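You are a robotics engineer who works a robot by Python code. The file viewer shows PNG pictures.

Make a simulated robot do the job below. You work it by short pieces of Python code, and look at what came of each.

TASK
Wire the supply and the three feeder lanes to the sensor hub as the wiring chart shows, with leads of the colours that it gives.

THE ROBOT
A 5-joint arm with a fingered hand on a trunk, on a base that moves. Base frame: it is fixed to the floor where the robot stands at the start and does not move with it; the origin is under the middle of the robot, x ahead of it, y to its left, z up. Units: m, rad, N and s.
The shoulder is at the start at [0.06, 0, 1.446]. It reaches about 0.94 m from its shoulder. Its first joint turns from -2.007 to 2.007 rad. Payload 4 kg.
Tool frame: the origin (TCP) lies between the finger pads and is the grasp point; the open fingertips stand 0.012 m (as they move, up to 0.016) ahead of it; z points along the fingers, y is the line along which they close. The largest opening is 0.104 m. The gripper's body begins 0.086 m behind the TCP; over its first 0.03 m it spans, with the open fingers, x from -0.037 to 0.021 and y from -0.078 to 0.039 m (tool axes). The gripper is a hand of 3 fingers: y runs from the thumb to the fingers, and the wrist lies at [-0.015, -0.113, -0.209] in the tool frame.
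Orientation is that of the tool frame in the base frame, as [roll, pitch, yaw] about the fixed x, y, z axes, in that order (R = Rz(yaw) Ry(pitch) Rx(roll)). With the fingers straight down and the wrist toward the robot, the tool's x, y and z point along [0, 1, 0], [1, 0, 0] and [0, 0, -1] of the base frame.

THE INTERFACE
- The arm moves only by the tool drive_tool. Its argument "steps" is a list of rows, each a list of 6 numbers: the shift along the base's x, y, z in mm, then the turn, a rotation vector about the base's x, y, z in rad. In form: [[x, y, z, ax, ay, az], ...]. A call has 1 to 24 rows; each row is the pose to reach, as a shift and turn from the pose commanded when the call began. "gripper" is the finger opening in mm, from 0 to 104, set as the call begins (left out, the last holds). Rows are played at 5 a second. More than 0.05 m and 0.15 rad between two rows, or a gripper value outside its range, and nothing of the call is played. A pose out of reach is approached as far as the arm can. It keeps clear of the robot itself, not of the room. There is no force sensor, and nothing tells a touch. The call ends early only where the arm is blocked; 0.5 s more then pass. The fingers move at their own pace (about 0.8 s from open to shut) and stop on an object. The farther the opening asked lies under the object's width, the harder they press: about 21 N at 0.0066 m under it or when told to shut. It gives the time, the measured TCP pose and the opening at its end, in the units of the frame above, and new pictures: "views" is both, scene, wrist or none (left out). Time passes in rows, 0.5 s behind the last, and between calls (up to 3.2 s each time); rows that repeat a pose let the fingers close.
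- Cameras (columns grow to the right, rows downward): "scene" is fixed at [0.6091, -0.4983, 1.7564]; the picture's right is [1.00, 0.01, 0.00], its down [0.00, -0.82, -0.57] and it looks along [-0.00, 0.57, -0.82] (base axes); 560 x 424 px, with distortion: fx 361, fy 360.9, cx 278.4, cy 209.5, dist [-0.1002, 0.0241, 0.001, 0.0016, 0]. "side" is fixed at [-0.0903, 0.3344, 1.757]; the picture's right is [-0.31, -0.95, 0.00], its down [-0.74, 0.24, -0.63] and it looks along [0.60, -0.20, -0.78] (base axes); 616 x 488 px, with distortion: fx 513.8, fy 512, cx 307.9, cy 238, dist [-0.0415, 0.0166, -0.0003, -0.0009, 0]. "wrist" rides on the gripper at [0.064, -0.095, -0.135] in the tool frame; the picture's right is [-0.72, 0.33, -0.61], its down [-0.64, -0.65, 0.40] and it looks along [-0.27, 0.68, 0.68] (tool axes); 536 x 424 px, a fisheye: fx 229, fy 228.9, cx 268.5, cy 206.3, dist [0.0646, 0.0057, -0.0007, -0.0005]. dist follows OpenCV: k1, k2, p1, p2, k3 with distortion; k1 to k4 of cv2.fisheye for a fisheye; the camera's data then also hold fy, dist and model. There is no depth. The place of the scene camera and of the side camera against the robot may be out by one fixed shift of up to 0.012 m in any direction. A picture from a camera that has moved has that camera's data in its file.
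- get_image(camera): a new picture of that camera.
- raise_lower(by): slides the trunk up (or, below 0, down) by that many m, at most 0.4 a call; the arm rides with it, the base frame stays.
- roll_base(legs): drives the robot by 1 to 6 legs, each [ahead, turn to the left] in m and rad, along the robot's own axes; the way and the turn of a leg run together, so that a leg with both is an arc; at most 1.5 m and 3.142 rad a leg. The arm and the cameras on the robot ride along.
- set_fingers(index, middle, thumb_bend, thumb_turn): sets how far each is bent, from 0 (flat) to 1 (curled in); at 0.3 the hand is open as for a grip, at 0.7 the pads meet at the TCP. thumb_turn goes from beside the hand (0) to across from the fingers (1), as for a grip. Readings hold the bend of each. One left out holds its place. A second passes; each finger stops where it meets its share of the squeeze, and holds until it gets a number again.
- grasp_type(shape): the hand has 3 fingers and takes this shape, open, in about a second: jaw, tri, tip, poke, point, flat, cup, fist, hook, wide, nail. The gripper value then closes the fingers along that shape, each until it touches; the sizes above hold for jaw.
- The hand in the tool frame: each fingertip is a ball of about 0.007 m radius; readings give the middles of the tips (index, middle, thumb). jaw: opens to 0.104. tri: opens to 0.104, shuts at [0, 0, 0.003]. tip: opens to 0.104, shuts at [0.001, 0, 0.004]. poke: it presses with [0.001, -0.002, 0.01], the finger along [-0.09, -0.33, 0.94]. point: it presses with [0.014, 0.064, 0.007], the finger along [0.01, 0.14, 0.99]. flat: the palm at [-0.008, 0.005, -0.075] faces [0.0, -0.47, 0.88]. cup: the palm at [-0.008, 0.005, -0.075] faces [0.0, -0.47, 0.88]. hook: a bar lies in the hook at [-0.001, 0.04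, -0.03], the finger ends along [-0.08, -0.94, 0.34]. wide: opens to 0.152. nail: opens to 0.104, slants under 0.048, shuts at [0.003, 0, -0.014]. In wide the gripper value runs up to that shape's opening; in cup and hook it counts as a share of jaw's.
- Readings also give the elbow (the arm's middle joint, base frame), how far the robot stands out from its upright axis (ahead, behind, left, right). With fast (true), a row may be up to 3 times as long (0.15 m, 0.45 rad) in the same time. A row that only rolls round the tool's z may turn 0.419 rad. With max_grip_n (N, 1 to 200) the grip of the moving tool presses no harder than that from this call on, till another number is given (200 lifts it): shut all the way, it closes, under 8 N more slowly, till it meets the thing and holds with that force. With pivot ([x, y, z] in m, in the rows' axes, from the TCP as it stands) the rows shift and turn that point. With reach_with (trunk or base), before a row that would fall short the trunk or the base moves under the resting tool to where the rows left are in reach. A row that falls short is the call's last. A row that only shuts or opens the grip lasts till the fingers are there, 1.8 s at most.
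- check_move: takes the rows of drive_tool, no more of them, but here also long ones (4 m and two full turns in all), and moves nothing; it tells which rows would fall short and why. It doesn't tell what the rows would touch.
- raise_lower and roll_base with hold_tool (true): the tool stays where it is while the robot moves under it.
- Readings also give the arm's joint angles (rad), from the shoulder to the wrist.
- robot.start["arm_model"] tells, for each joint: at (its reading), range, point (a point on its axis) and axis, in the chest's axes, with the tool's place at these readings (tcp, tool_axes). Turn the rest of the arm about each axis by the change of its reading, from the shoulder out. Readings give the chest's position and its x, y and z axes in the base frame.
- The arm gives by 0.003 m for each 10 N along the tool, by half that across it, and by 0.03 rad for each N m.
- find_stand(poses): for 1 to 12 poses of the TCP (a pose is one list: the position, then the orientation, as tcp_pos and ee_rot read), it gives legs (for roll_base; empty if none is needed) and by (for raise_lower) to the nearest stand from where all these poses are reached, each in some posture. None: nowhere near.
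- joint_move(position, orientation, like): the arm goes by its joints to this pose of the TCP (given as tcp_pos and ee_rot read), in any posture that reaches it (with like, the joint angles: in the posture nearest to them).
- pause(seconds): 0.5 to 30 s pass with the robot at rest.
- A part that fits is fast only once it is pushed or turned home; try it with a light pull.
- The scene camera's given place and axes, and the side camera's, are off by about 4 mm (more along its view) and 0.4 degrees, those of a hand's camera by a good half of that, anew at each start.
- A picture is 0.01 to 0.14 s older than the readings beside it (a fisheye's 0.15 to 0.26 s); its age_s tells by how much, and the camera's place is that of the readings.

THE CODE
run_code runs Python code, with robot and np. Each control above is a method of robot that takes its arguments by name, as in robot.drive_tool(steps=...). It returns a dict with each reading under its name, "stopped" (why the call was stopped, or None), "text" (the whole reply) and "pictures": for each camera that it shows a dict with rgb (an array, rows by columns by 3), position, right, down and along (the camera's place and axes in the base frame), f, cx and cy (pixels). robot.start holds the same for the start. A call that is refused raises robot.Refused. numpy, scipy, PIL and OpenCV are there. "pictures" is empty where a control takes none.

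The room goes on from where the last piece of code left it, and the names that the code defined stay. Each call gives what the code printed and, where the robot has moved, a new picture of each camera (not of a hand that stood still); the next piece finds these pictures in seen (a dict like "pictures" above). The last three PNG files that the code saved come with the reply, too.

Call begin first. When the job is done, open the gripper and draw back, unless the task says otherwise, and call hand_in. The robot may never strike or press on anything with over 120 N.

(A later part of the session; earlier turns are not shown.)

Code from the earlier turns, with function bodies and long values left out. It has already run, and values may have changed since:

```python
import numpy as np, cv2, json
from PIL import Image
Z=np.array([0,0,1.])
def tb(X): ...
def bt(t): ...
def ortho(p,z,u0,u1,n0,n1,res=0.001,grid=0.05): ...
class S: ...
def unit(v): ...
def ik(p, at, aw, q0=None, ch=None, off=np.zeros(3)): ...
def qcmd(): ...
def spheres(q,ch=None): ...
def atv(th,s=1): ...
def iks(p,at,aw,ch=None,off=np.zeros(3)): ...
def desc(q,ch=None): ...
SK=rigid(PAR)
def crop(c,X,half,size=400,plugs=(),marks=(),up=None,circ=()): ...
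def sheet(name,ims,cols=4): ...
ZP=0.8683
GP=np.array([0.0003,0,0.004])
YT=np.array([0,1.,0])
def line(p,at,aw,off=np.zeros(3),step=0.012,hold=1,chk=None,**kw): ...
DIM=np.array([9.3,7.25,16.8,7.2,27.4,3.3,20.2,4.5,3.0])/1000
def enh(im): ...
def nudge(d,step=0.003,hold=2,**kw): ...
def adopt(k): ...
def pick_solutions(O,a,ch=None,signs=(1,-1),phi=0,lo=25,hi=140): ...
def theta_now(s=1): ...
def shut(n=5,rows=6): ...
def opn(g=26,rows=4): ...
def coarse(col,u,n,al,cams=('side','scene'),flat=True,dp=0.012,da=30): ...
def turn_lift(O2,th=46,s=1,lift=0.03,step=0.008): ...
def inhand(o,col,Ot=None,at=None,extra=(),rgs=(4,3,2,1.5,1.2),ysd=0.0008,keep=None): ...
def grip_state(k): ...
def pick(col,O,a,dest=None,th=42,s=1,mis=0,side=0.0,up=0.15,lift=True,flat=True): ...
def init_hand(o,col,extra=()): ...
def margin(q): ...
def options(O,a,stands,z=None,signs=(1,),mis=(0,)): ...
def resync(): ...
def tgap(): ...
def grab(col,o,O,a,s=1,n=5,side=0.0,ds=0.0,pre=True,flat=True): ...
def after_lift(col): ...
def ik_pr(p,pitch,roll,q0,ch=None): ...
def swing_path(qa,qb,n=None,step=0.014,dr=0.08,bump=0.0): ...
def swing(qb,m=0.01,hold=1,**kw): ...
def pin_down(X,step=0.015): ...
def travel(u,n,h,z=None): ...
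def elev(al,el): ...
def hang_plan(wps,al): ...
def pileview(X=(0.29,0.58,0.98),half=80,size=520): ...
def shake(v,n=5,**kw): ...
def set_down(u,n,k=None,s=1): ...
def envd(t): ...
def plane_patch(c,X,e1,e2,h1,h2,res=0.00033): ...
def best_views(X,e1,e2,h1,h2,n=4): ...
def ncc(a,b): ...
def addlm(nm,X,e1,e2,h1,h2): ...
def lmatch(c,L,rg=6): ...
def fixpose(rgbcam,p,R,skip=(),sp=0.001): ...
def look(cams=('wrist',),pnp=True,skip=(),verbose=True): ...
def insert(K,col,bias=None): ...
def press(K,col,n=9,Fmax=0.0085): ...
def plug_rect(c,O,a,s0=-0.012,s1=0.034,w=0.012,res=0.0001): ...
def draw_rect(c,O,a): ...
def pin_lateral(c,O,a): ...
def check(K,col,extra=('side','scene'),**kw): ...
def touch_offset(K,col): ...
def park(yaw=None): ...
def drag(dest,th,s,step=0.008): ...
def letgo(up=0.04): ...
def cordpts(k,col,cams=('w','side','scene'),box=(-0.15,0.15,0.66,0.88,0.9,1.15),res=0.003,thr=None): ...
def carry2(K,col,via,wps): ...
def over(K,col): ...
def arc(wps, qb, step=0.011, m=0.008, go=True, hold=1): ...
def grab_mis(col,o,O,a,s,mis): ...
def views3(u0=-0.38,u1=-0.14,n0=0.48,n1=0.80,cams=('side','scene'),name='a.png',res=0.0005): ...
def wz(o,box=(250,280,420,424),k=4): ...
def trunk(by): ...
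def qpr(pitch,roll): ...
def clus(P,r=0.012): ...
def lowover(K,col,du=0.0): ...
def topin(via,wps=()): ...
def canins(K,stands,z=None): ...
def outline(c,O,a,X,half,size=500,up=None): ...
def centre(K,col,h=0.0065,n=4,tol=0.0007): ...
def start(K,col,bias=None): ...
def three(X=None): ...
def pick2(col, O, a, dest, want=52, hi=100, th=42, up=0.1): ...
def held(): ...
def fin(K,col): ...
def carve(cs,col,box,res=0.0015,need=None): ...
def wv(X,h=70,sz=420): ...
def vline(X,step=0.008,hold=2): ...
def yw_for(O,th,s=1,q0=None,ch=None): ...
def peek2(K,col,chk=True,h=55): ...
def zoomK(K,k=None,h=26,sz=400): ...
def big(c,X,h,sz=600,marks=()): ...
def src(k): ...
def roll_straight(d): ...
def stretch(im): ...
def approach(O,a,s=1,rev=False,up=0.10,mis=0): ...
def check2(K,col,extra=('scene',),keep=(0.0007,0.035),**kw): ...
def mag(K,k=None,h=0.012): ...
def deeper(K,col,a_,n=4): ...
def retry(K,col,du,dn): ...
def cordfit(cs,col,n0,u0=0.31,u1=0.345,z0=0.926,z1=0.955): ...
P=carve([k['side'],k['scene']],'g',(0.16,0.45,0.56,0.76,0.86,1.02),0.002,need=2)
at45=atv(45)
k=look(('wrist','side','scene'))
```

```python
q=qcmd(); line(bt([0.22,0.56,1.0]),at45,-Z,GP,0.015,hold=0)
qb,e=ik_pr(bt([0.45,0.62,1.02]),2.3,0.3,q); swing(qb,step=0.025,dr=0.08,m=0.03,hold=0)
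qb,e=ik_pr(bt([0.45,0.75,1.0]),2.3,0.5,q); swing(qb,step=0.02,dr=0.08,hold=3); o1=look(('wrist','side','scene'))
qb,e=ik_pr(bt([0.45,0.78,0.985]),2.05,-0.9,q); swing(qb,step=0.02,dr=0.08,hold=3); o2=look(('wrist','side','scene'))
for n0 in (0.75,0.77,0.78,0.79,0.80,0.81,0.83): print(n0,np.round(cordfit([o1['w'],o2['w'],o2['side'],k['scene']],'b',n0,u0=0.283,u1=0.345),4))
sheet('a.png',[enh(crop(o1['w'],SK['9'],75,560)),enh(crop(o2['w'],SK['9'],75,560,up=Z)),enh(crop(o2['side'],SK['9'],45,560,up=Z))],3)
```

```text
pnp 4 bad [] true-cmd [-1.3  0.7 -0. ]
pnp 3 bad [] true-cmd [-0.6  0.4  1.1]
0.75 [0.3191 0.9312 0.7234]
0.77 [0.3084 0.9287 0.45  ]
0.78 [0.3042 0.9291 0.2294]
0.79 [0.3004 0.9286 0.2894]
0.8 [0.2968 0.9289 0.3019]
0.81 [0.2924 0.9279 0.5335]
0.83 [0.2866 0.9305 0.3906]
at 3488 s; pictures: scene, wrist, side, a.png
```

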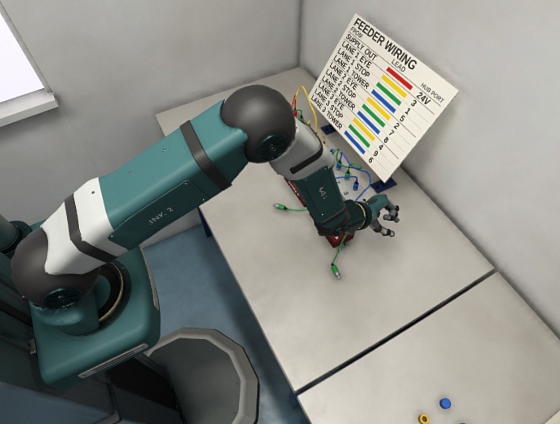

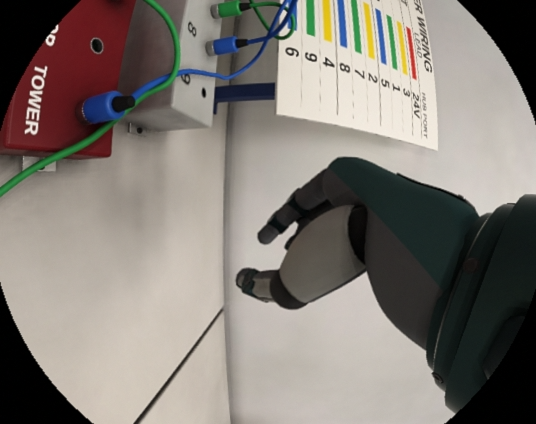

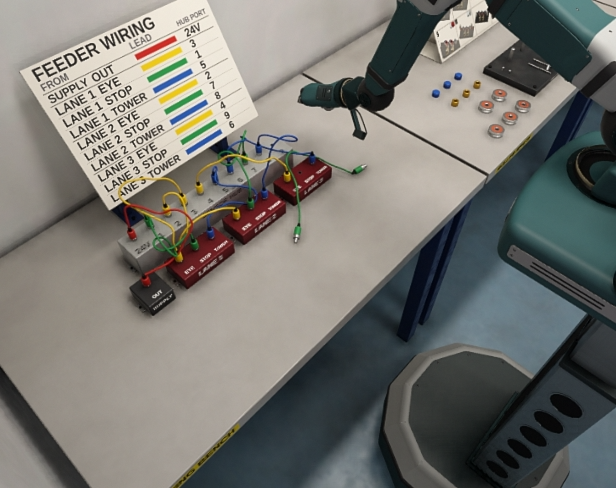

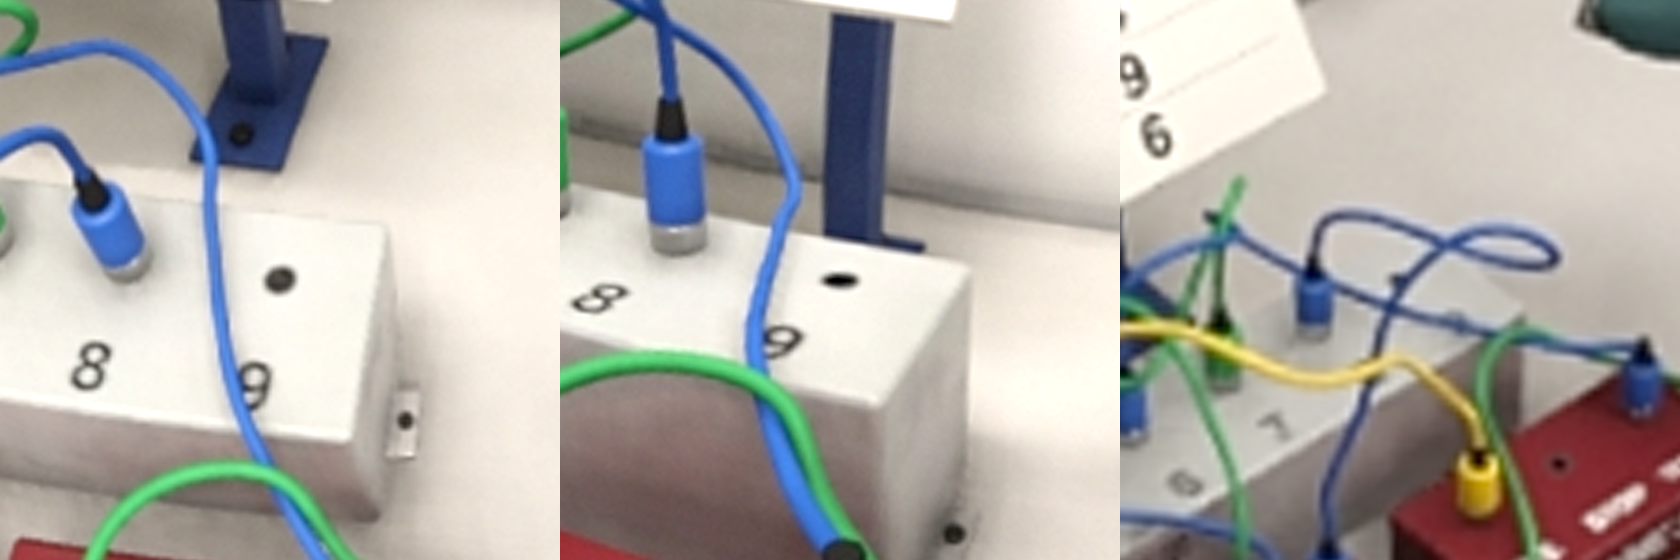

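```python
cs=[o2['side'],k['scene'],k['w'],o1['w'],o2['w']]
PB=carve(cs[:3],'b',(0.18,0.33,0.60,0.83,0.95,1.10),0.002,need=3); PY=carve(cs[:3],'y',(0.15,0.30,0.60,0.80,0.94,1.08),0.002,need=3)
cb=[c for c in clus(PB,0.012) if c[1]>1]; cy=[c for c in clus(PY,0.012) if c[1]>1]; print(cb); print(cy)
CP=np.array([c[0] for c in cb+cy])
def cordclr(tipX,th=42,CP=CP):
    at=atv(th); tp=np.array([-0.0005,-0.002,0.004])+at*DIM[4]
    q=[q for q in iks(bt(tipX),at,-Z,None,tp) if q[3]<0.5][0]; X,Rr=spheres(q); T=tb(X); D=np.linalg.norm(T[:,None]-CP[None],axis=2)-Rr[:,None]-0.002
    i,j=np.unravel_index(D.argmin(),D.shape); return np.round(D.min()*1000),int(i),CP[j].tolist(),np.round(T[i],3).tolist()
for w in [(0.30,0.60,0.96),(0.33,0.62,0.96),(0.335,0.66,0.96),(0.335,0.70,0.96),(0.335,0.74,0.96),(0.33,0.77,0.955),(0.316,0.792,0.956),(0.316,0.798,0.933),(0.316,0.798,0.9165),(0.314,0.655,0.908),(0.314,0.7035,0.904),(0.314,0.7035,0.888)]:
    print(w,cordclr(w))
```

```text
[([0.201, 0.712, 1.044], 21), ([0.197, 0.741, 1.047], 5), ([0.209, 0.793, 1.004], 17), ([0.221, 0.694, 1.041], 30), ([0.246, 0.672, 1.071], 9), ([0.253, 0.759, 0.983], 16), ([0.256, 0.782, 0.976], 16), ([0.263, 0.664, 1.058], 25), ([0.264, 0.795, 0.967], 2), ([0.27, 0.67, 1.047], 7), ([0.272, 0.793, 0.953], 110), ([0.271, 0.712, 1.023], 4), ([0.27, 0.733, 1.016], 2)]
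[([0.191, 0.647, 1.056], 19), ([0.196, 0.642, 1.054], 6), ([0.202, 0.685, 1.026], 123), ([0.205, 0.642, 1.028], 13), ([0.212, 0.689, 1.018], 4), ([0.218, 0.65, 1.014], 3), ([0.23, 0.702, 0.999], 9), ([0.245, 0.707, 0.982], 18), ([0.253, 0.706, 0.972], 183), ([0.263, 0.705, 0.955], 91), ([0.269, 0.702, 0.942], 19)]
(0.3, 0.6, 0.96) (np.float64(49.0), 4, [0.218, 0.65, 1.014], [0.25, 0.597, 1.02])
(0.33, 0.62, 0.96) (np.float64(39.0), 9, [0.263, 0.664, 1.058], [0.279, 0.598, 1.05])
(0.335, 0.66, 0.96) (np.float64(4.0), 9, [0.263, 0.664, 1.058], [0.284, 0.639, 1.05])
(0.335, 0.7, 0.96) (np.float64(-12.0), 9, [0.27, 0.67, 1.047], [0.284, 0.68, 1.05])
(0.335, 0.74, 0.96) (np.float64(2.0), 9, [0.271, 0.712, 1.023], [0.283, 0.72, 1.05])
(0.33, 0.77, 0.955) (np.float64(6.0), 9, [0.27, 0.733, 1.016], [0.279, 0.75, 1.045])
(0.316, 0.792, 0.956) (np.float64(19.0), 10, [0.271, 0.712, 1.023], [0.282, 0.737, 1.066])
(0.316, 0.798, 0.933) (np.float64(-1.0), 10, [0.27, 0.733, 1.016], [0.282, 0.743, 1.043])
(0.316, 0.798, 0.9165) (np.float64(-13.0), 10, [0.27, 0.733, 1.016], [0.282, 0.743, 1.026])
(0.314, 0.655, 0.908) (np.float64(22.0), 9, [0.218, 0.65, 1.014], [0.264, 0.632, 0.998])
(0.314, 0.7035, 0.904) (np.float64(-4.0), 4, [0.263, 0.705, 0.955], [0.264, 0.704, 0.964])
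(0.314, 0.7035, 0.888) (np.float64(-6.0), 4, [0.263, 0.705, 0.955], [0.264, 0.704, 0.948])
at 3488 s; pictures: none, as the robot has not moved
```

```python
q=qcmd(); qb,e=ik_pr(bt([0.47,0.70,1.01]),2.3,0.0,q); swing(qb,step=0.02,dr=0.08,m=0.03,hold=0)
qb,e=ik_pr(bt([0.43,0.58,1.0]),2.45,0.0,qb); print(desc(qb)); swing(qb,step=0.02,dr=0.08,m=0.03,hold=0)
qb,e=ik_pr(bt([0.25,0.555,0.96]),2.45,0.0,qb); print(desc(qb)); swing(qb,step=0.02,dr=0.08,m=0.03,hold=2)
k=look(('wrist','side','scene')); S.w=k['w'];S.side=k['side'];S.scene=k['scene']
O2,a2=coarse('g',0.187,0.597,220,cams=('side','scene','w'))
for s,th,q,yw in pick_solutions(O2,a2,signs=(1,),hi=142): print(s,round(th),desc(q),round(margin(q),2))
ok=pick('g',O2,a2,lift=False,up=0.06); print(ok,tgap(),theta_now(1))
```

```text
q=[ 0.09  0.71  2.28 -0.54  0.  ] psi=85 zaz=85 yaz=85 clr=(0.1337, 'lanes', 2)
q=[-0.31  0.84  2.23 -0.62  0.  ] psi=107 zaz=107 yaz=107 clr=(0.1014, 'lanes', 2)
pnp 6 bad [] true-cmd [-0.6 -0.7 -0. ]
coarse [0.1907 0.5957 0.8692] az 221 a_z -0.03 score 19.9 {'rms': 0.37, 'n': [68, 64, 79], 'sd': array([0.17, 0.11, 0.21])}
1 103 q=[-0.42  1.13  1.89 -0.56 -0.37] psi=114 zaz=41 yaz=131 clr=(0.0196, 'table', 2) 0.68
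  sol 103 q=[-0.42  1.13  1.89 -0.56 -0.37] psi=114 zaz=41 yaz=131 clr=(0.0196, 'table', 2)
pnp 12 bad ['t3S', 't3'] true-cmd [-0.7  1.  -0.2]
plug [0.1912 0.5981 0.8683] az 221.2 a_z -0.000 score 13.0 {'rms': 0.15, 'n': [65], 'sd': array([0.14, 0.09, 0.1 ])}
plug [0.1886 0.5968 0.8683] az 221.7 a_z -0.000 score 10.7 {'rms': 0.18, 'n': [40], 'sd': array([0.17, 0.11, 0.1 ])}
   off along 1.8 side 0.4 yaw 1
shut gap 0.0112
True 0.011000000000000001 103.64049502045815
at 3505 s; pictures: scene, wrist, side, a.png
```

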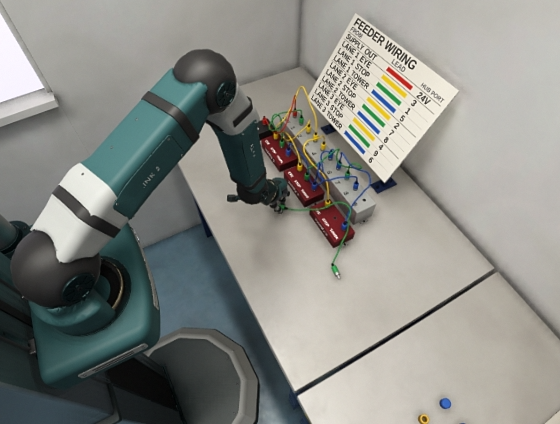

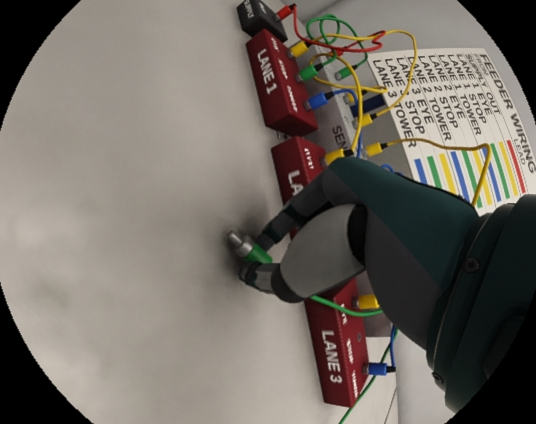

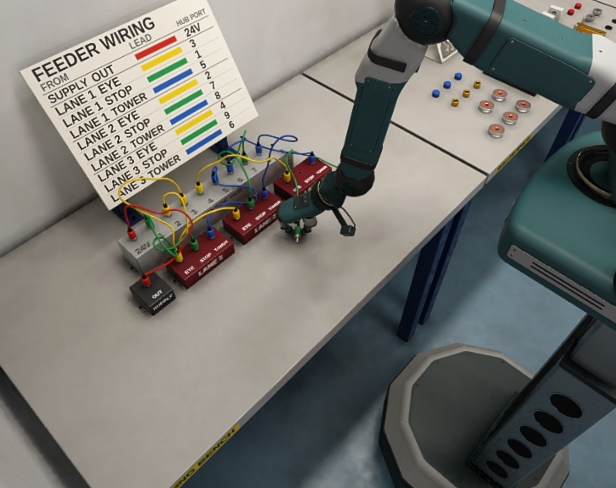

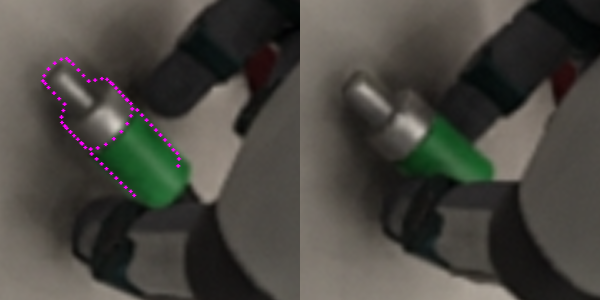

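```python
turn_lift(bt([0.22,0.585,0]),40,1,lift=0.025); held(); S.ims=[]; after_lift('g'); print(tgap(),S.r['fingertips'])
k=look(('wrist','side','scene'),verbose=False); X=S.plug[0]; print(np.round(np.array(grip_state(k))*1000,1))
sheet('a.png',[stretch(crop(k[c],X,h,460,[S.plug] if c!='w' else [])) for c,h in (('w',36),('scene',16),('side',22))],3)
```

```text
lifted gap 0.0099 theta 40
pnp 12 bad ['t8'] true-cmd [-2.   0.7  0.9]
inhand O [ 0.3 -2.3  0.5] th 31.3 ay -3.6 tip [14.5 -4.1 23.8] fwd -1.4 gap 0.0099 {'rms': 0.33, 'n': [42, 46, 45], 'sd': array([0.23, 0.18, 0.32])}
0.008199999999999997 [[0.0018, 0.0098, 0.0044], [-0.009, -0.0037, -0.0543], [-0.0009, -0.0129, 0.0023]]
[-2.8 -0.5]
at 3517 s; pictures: scene, wrist, side, a.png
```

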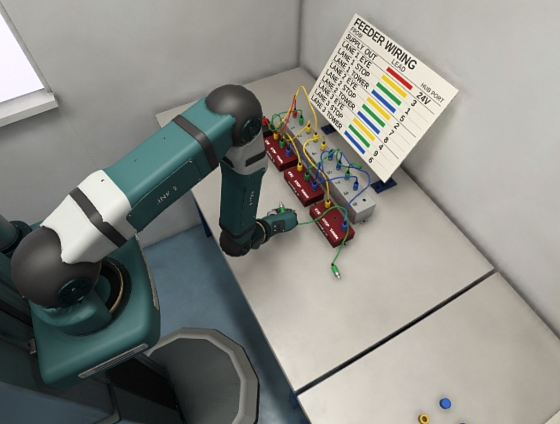

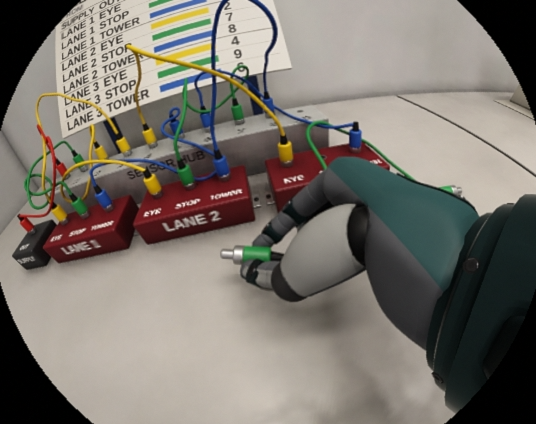

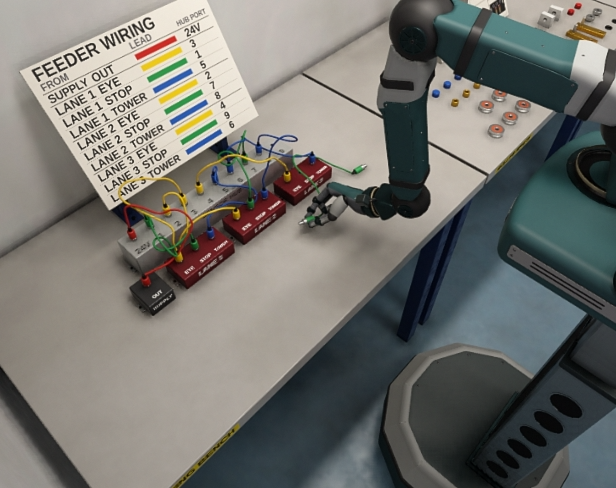

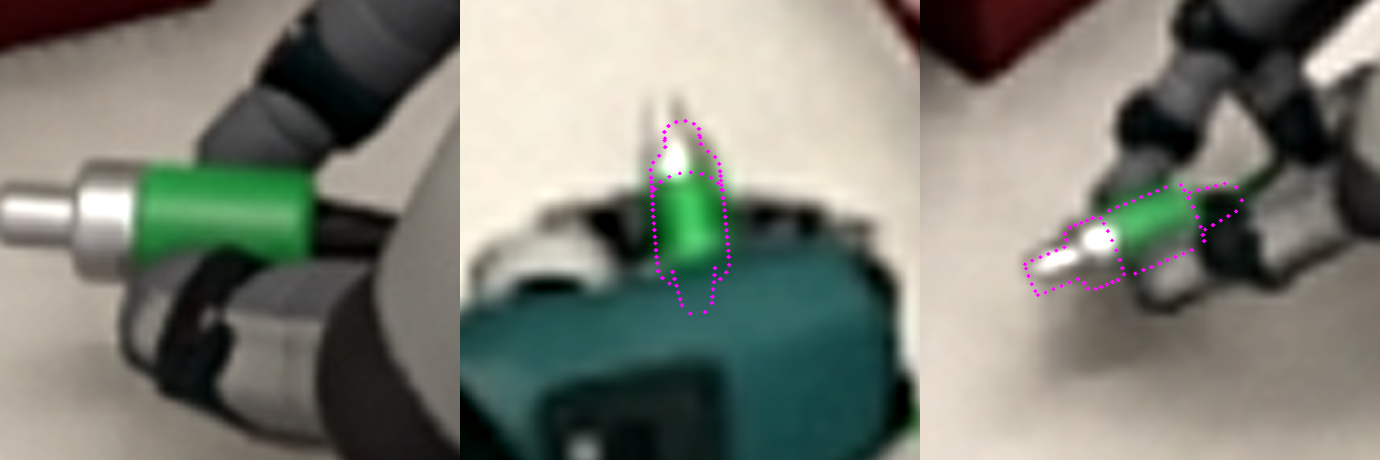

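```python
K='9'; S.K=K; yw=unit(S.Rc[:,1]*[1,1,0])
line(bt([0.25,0.585,0.93]),YT,yw,GP,0.012,hold=0); held()
S.at=atv(36); pin_down(bt([0.32,0.605,0.93]),step=0.011); print(tgap(),S.r['finger_gap'])
k=look(('wrist','side','scene')); init_hand(k,'g'); inhand(k,'g',extra=('side','scene'),rgs=(5,4,3,2,1.5)); print(np.round(np.array(grip_state(k))*1000,1))
X=S.plug[0]; sheet('a.png',[stretch(crop(k[c],X,h,460,[S.plug],up=Z)) for c,h in (('w',38),('scene',16),('side',22))],3)
sheet('b.png',[enh(crop(k[c],bt([0.34,0.69,0.95]),h,560,up=Z)) for c,h in (('scene',56),('side',70),('w',130))],3)
```

```text
q=[-0.21  0.93  2.2  -0.85 -0.88] psi=102 zaz=50 yaz=140 clr=(0.0748, 'lanes', 2)
0.0096 0.0084
pnp 8 bad [] true-cmd [-1.5  1.1 -0.1]
inhand O [ 1.  -2.7  1.4] th 55.8 ay -7.7 tip [23.4 -6.3 16.7] fwd -1.7 gap 0.0084 {'rms': 0.29, 'n': [45, 49, 28], 'sd': array([0.26, 0.17, 0.21])}
[-1.2 -1.7]
at 3524 s; pictures: scene, wrist, side, a.png, b.png
```

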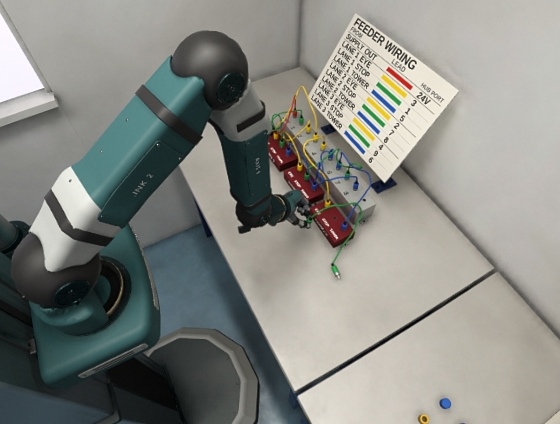

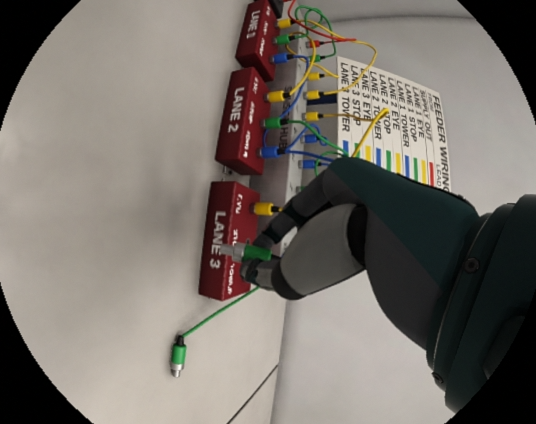

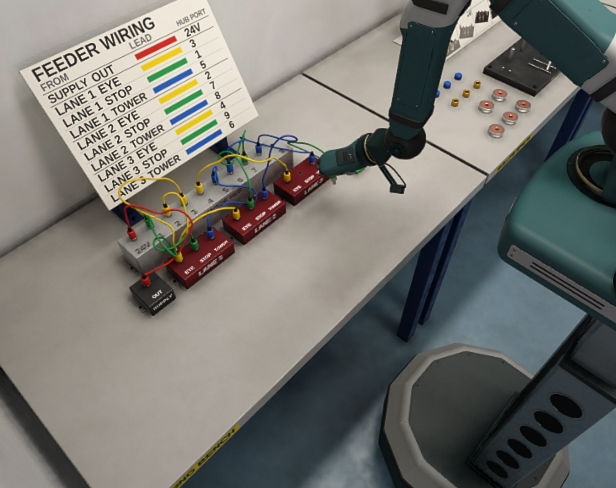

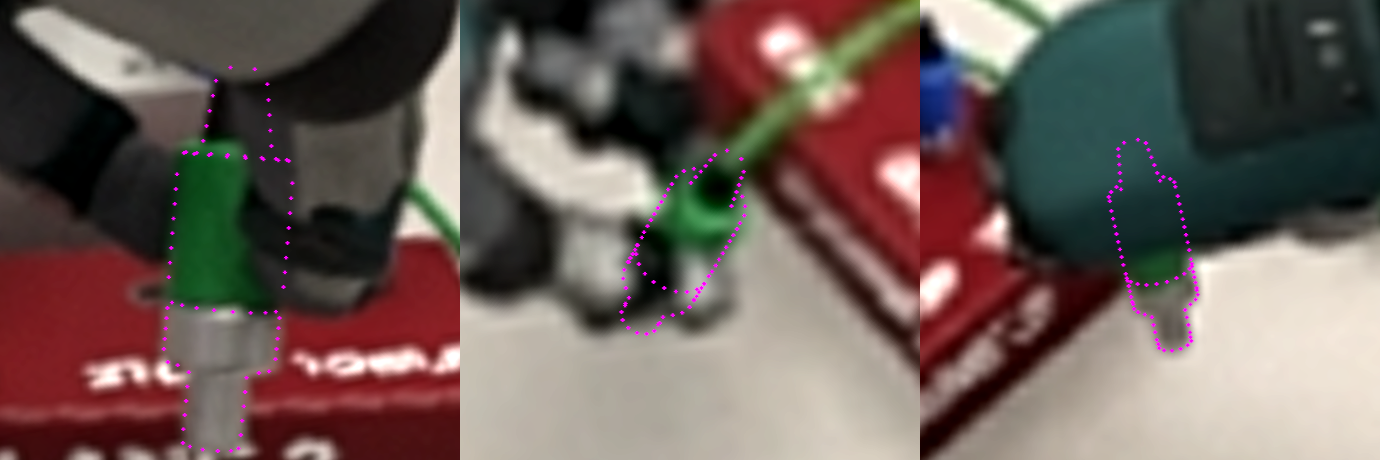

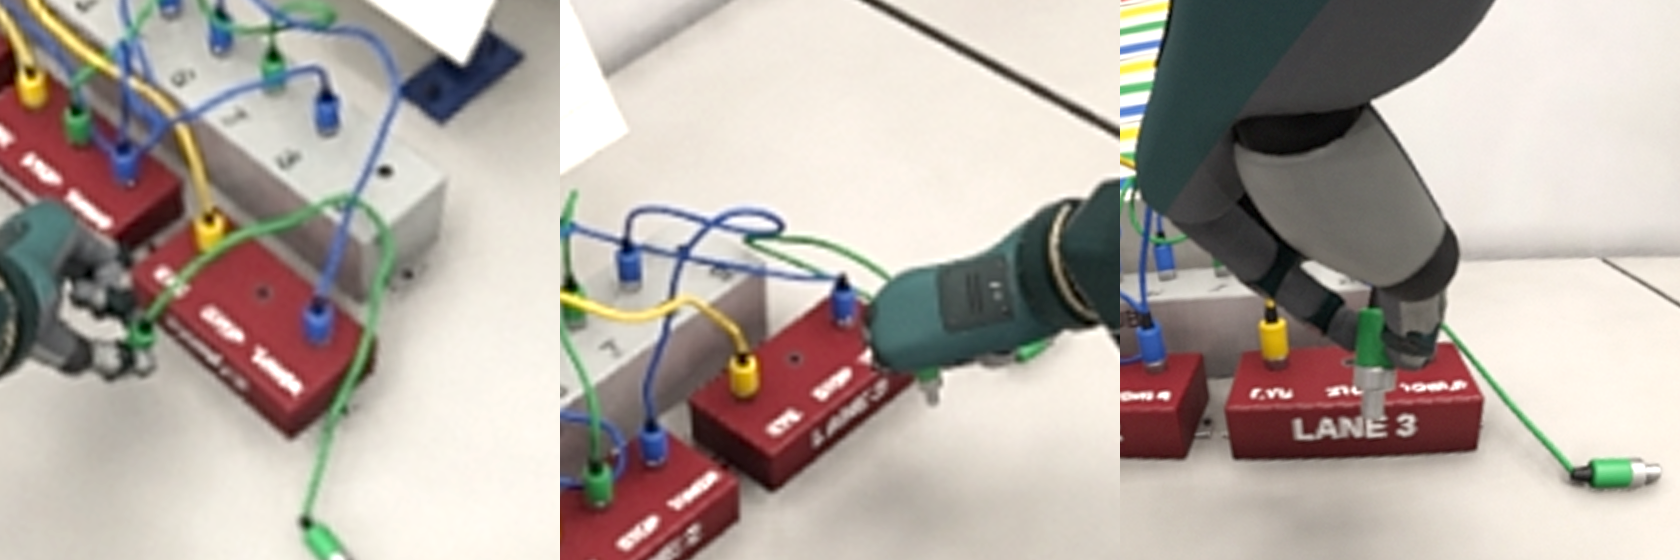

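```python
at40=atv(40)
def gl(w,step=0.01,hold=0,at=None): line(bt(w),at40 if at is None else at,-Z,GP,step,hold=hold); held()
def see(h=38):
    k=look(('wrist','side','scene')); init_hand(k,'g'); inhand(k,'g',extra=('side','scene'),rgs=(5,4,3,2,1.5)); print('  al,fw',np.round(np.array(grip_state(k))*1000,1),'axis',np.round(tb(S.plug[1]),3),'tip',np.round(tb(S.plug[0]+S.plug[1]*DIM[4]),4))
    X=S.plug[0]; sheet('a.png',[stretch(crop(k[c],X,h_,460,[S.plug],up=Z)) for c,h_ in (('w',h),('scene',16),('side',22))],3); return k
gl((0.348,0.645,0.995)); gl((0.355,0.71,1.0),hold=2)
k=see()
sheet('b.png',[enh(crop(k[c],bt([0.37,0.72,0.97]),h,560,up=Z)) for c,h in (('scene',66),('side',80),('w',150))],3)
```

```text
pnp 11 bad [] true-cmd [-1.3  1.   0.6]
inhand O [ 1.  -2.6  1.7] th 61.3 ay -7.0 tip [24.9 -6.  14.8] fwd -1.6 gap 0.0084 {'rms': 0.25, 'n': [46, 42, 27], 'sd': array([0.29, 0.16, 0.21])}
  al,fw [-1.2 -1.6] axis [-0.16  -0.347 -0.924] tip [0.3498 0.6982 0.9766]
at 3529 s; pictures: scene, wrist, side, a.png, b.png
```

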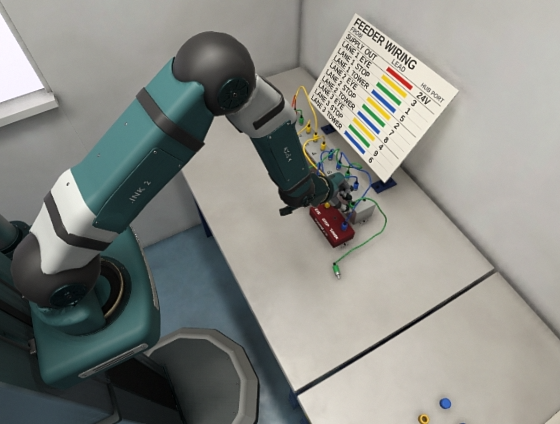

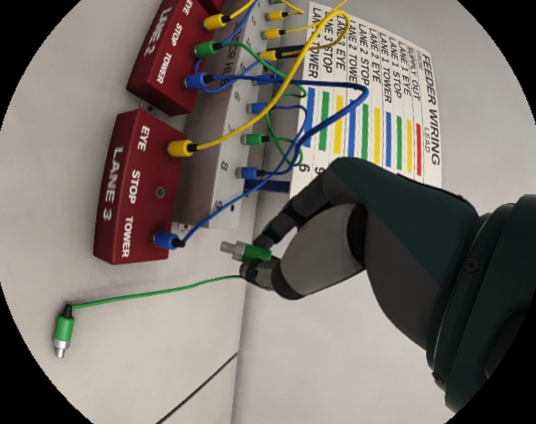

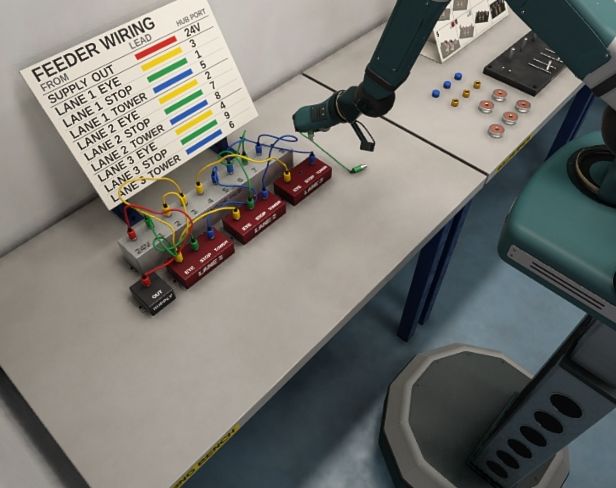

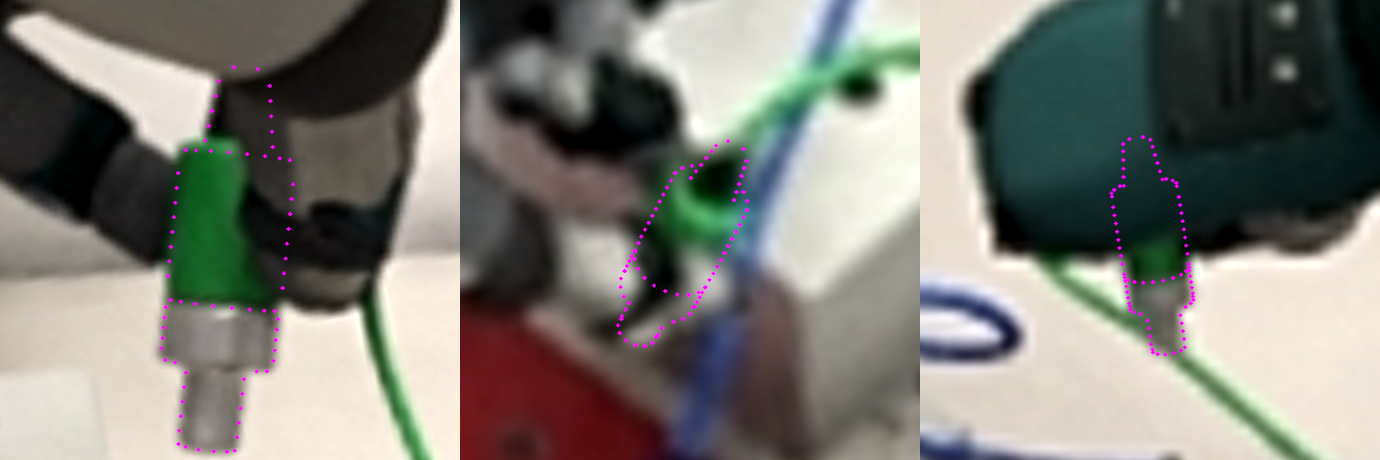

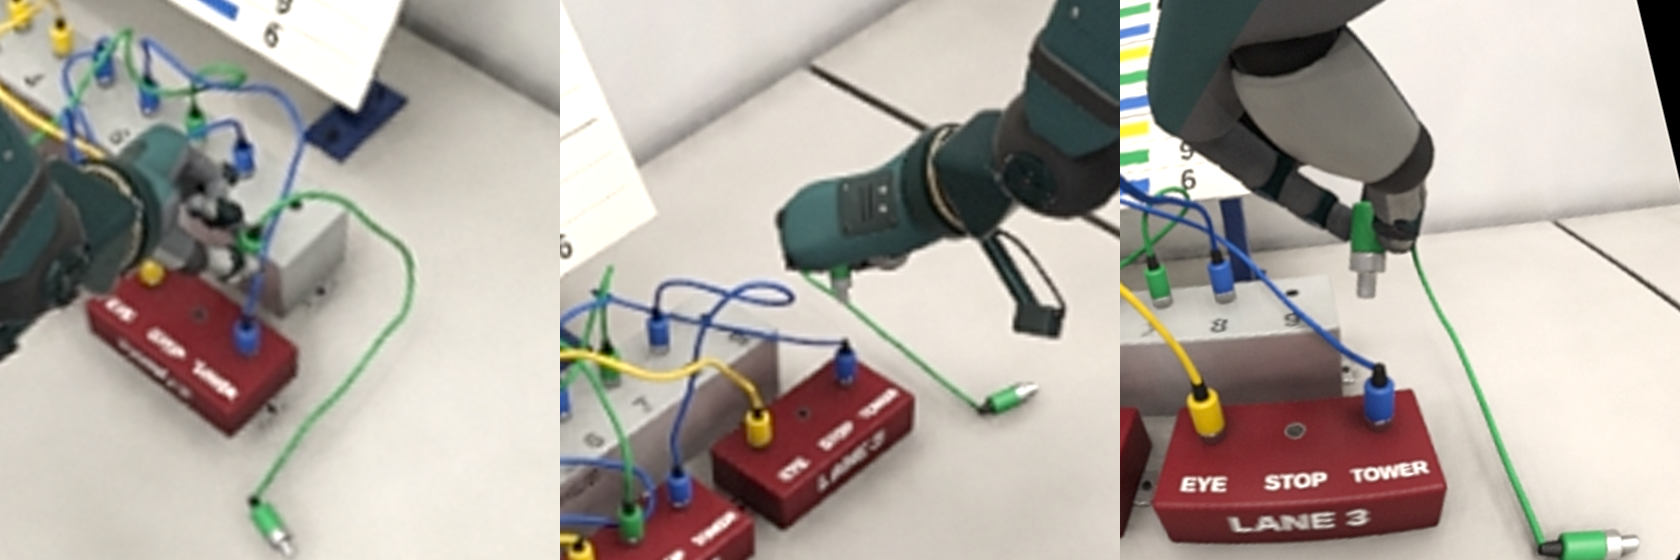

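```python
gl((0.35,0.77,0.995)); gl((0.328,0.803,0.985),hold=2)
k=see()
sheet('b.png',[enh(crop(k[c],bt([0.33,0.79,0.95]),h,560,up=Z)) for c,h in (('scene',46),('side',50),('w',80))],3)
for n0 in (0.76,0.78,0.80,0.82): print(n0,np.round(cordfit([k['w'],k['side'],k['scene']],'b',n0,u0=0.283,u1=0.345,z1=0.965),4))
```

```text
pnp 4 bad [] true-cmd [-1.3  1.1  0.9]
inhand O [ 1.2 -2.8  1.3] th 65.1 ay -5.3 tip [26.  -5.3 12.8] fwd -2.1 gap 0.0084 {'rms': 0.25, 'n': [54, 50, 24], 'sd': array([0.32, 0.16, 0.18])}
  al,fw [-1.1 -2.1] axis [-0.213 -0.378 -0.901] tip [0.3214 0.7901 0.9627]
0.76 [0.3238 0.9296 0.4543]
0.78 [0.3141 0.9292 0.1667]
0.8 [0.3063 0.9273 0.1496]
0.82 [0.2978 0.9261 0.0091]
at 3533 s; pictures: scene, wrist, side, a.png, b.png
```

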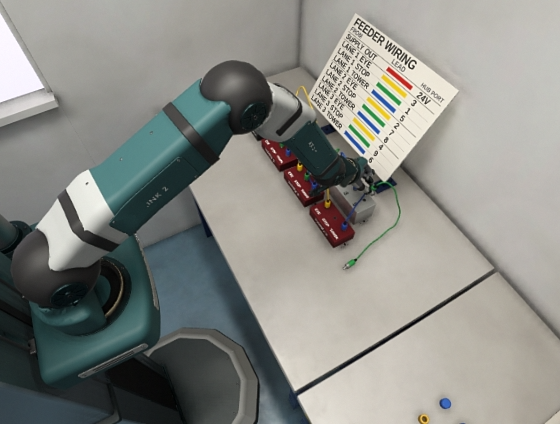

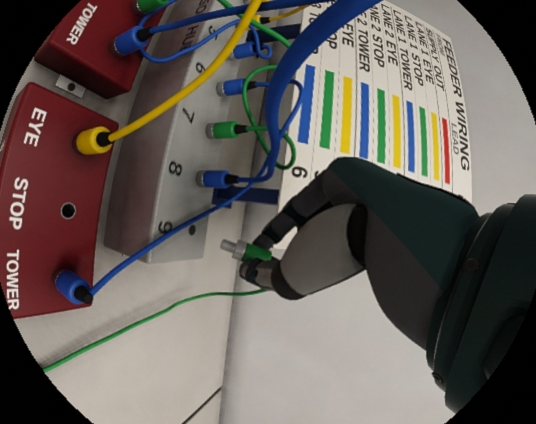

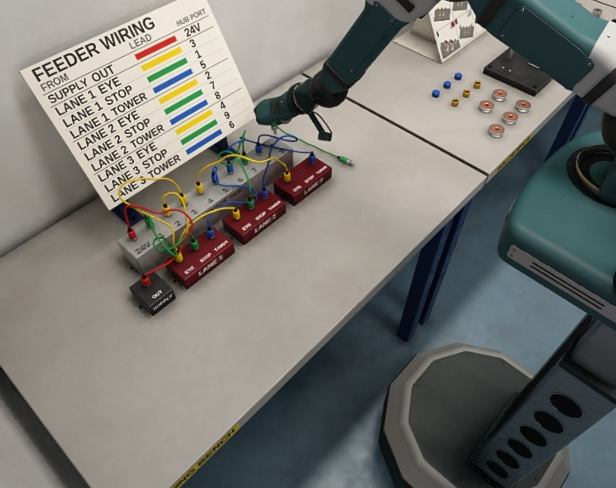

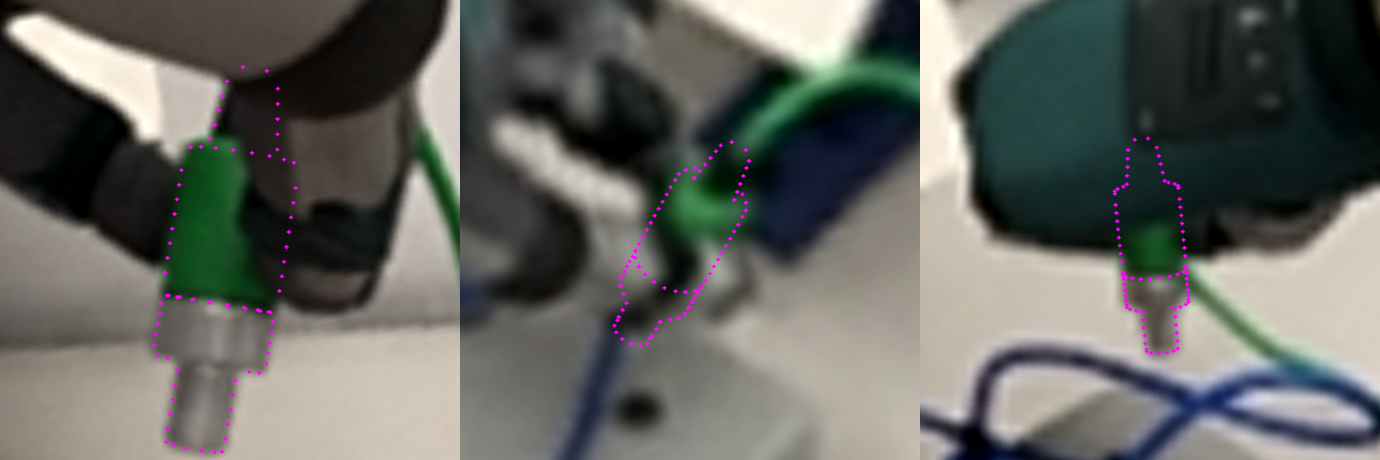

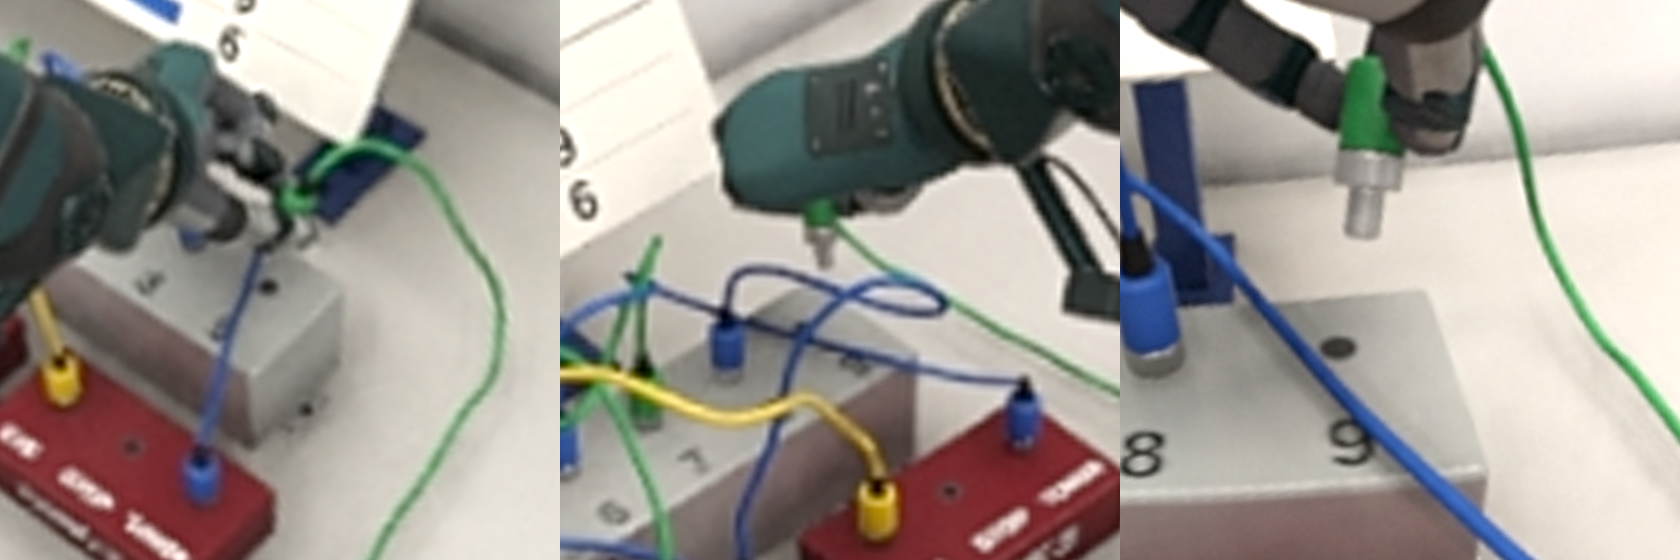

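```python
O_=S.plug[0]; offO=O_-(S.pc+S.Rc@GP); print(np.round(tb(offO)*1000,1))
def gO(w,step=0.006,hold=0): gl(np.array(w)-tb(offO),step,hold)
gO((0.358,0.803,0.975),0.01); gO((0.358,0.803,0.947),0.006,hold=1)
gO((0.3485,0.7915,0.947),0.002,hold=2)
k=see(); a1=mag('9',k)[:1]; sheet('b.png',[stretch(crop(k[c],bt([0.345,0.79,0.935]),h,500,up=Z)) for c,h in (('w',40),('scene',18))],2)
```

```text
[-0.8 -2.6  2.4]
pnp 9 bad ['f3S+18'] true-cmd [-0.5  0.3  0.4]
inhand O [ 0.7 -2.3  2.2] th 55.7 ay -9.0 tip [23.1 -6.6 17.5] fwd -1.6 gap 0.0084 {'rms': 0.24, 'n': [44, 40, 31], 'sd': array([0.31, 0.17, 0.21])}
  al,fw [-0.6 -1.6] axis [-0.072 -0.301 -0.951] tip [0.3475 0.7835 0.92  ]
at 3538 s; pictures: scene, wrist, side, a.png, b.png
```

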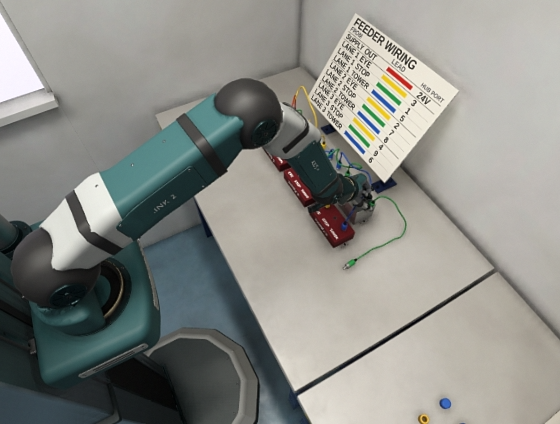

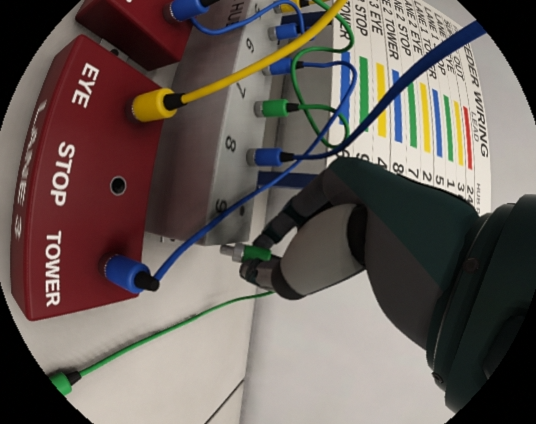

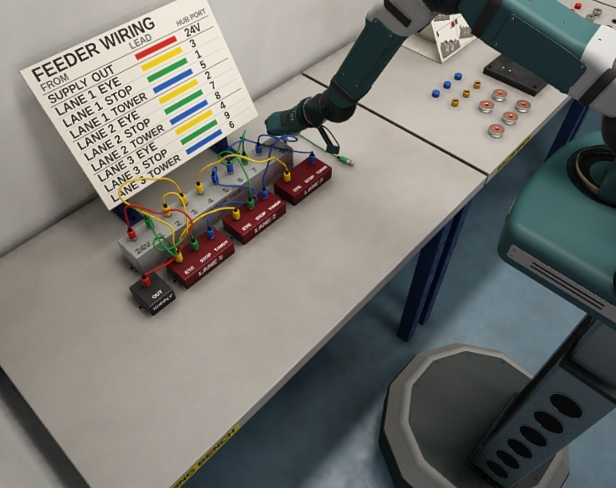

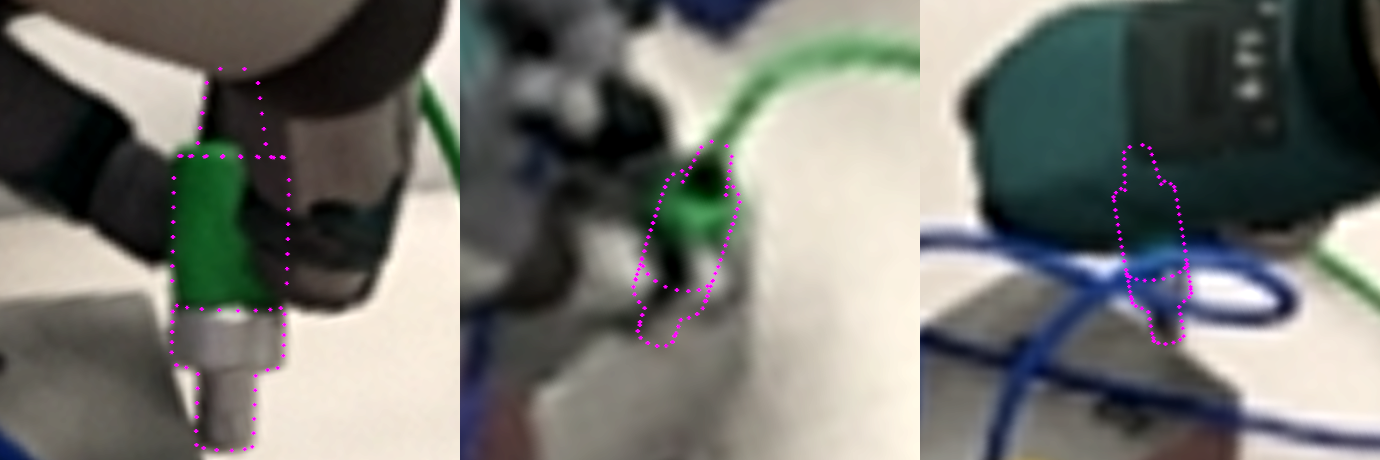

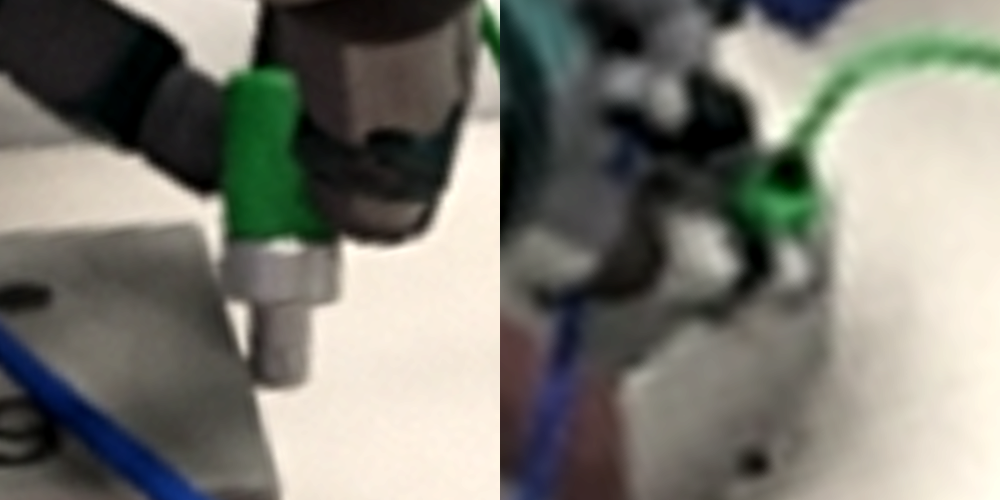

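```python
gO((0.3425,0.7835,0.947),0.002,hold=2)
k=see(); ims=[stretch(crop(k[c],bt([0.345,0.785,0.935]),h,420,up=Z)) for c,h in (('w',40),('scene',18))]
print('squeeze'); shut(14,5); print(tgap()); k=see(); ims+=[stretch(crop(k[c],bt([0.345,0.785,0.935]),h,420,up=Z)) for c,h in (('w',40),('scene',18))]; sheet('b.png',ims,4)
```

```text
pnp 8 bad ['f3S+18'] true-cmd [-1.5  0.7  0.2]
inhand O [ 0.  -3.7  2.2] th 37.3 ay -12.1 tip [16.2 -9.4 23.5] fwd -0.9 gap 0.0076 {'rms': 0.29, 'n': [42, 37, 36], 'sd': array([0.3 , 0.17, 0.2 ])}
  al,fw [-1.1 -0.9] axis [ 0.182 -0.108 -0.977] tip [0.3489 0.7806 0.9196]
squeeze
shut gap 0.0069
0.006299999999999998
pnp 8 bad ['f3S+18'] true-cmd [-1.4  0.7  0.2]
inhand O [-0.1 -4.   2.2] th 36.7 ay -10.2 tip [16.1 -8.8 23.8] fwd -0.6 gap 0.0069 {'rms': 0.26, 'n': [41, 35, 35], 'sd': array([0.3 , 0.17, 0.22])}
  al,fw [-0.6 -0.6] axis [ 0.165 -0.079 -0.983] tip [0.3488 0.7812 0.9194]
at 3542 s; pictures: scene, wrist, side, a.png, b.png
```

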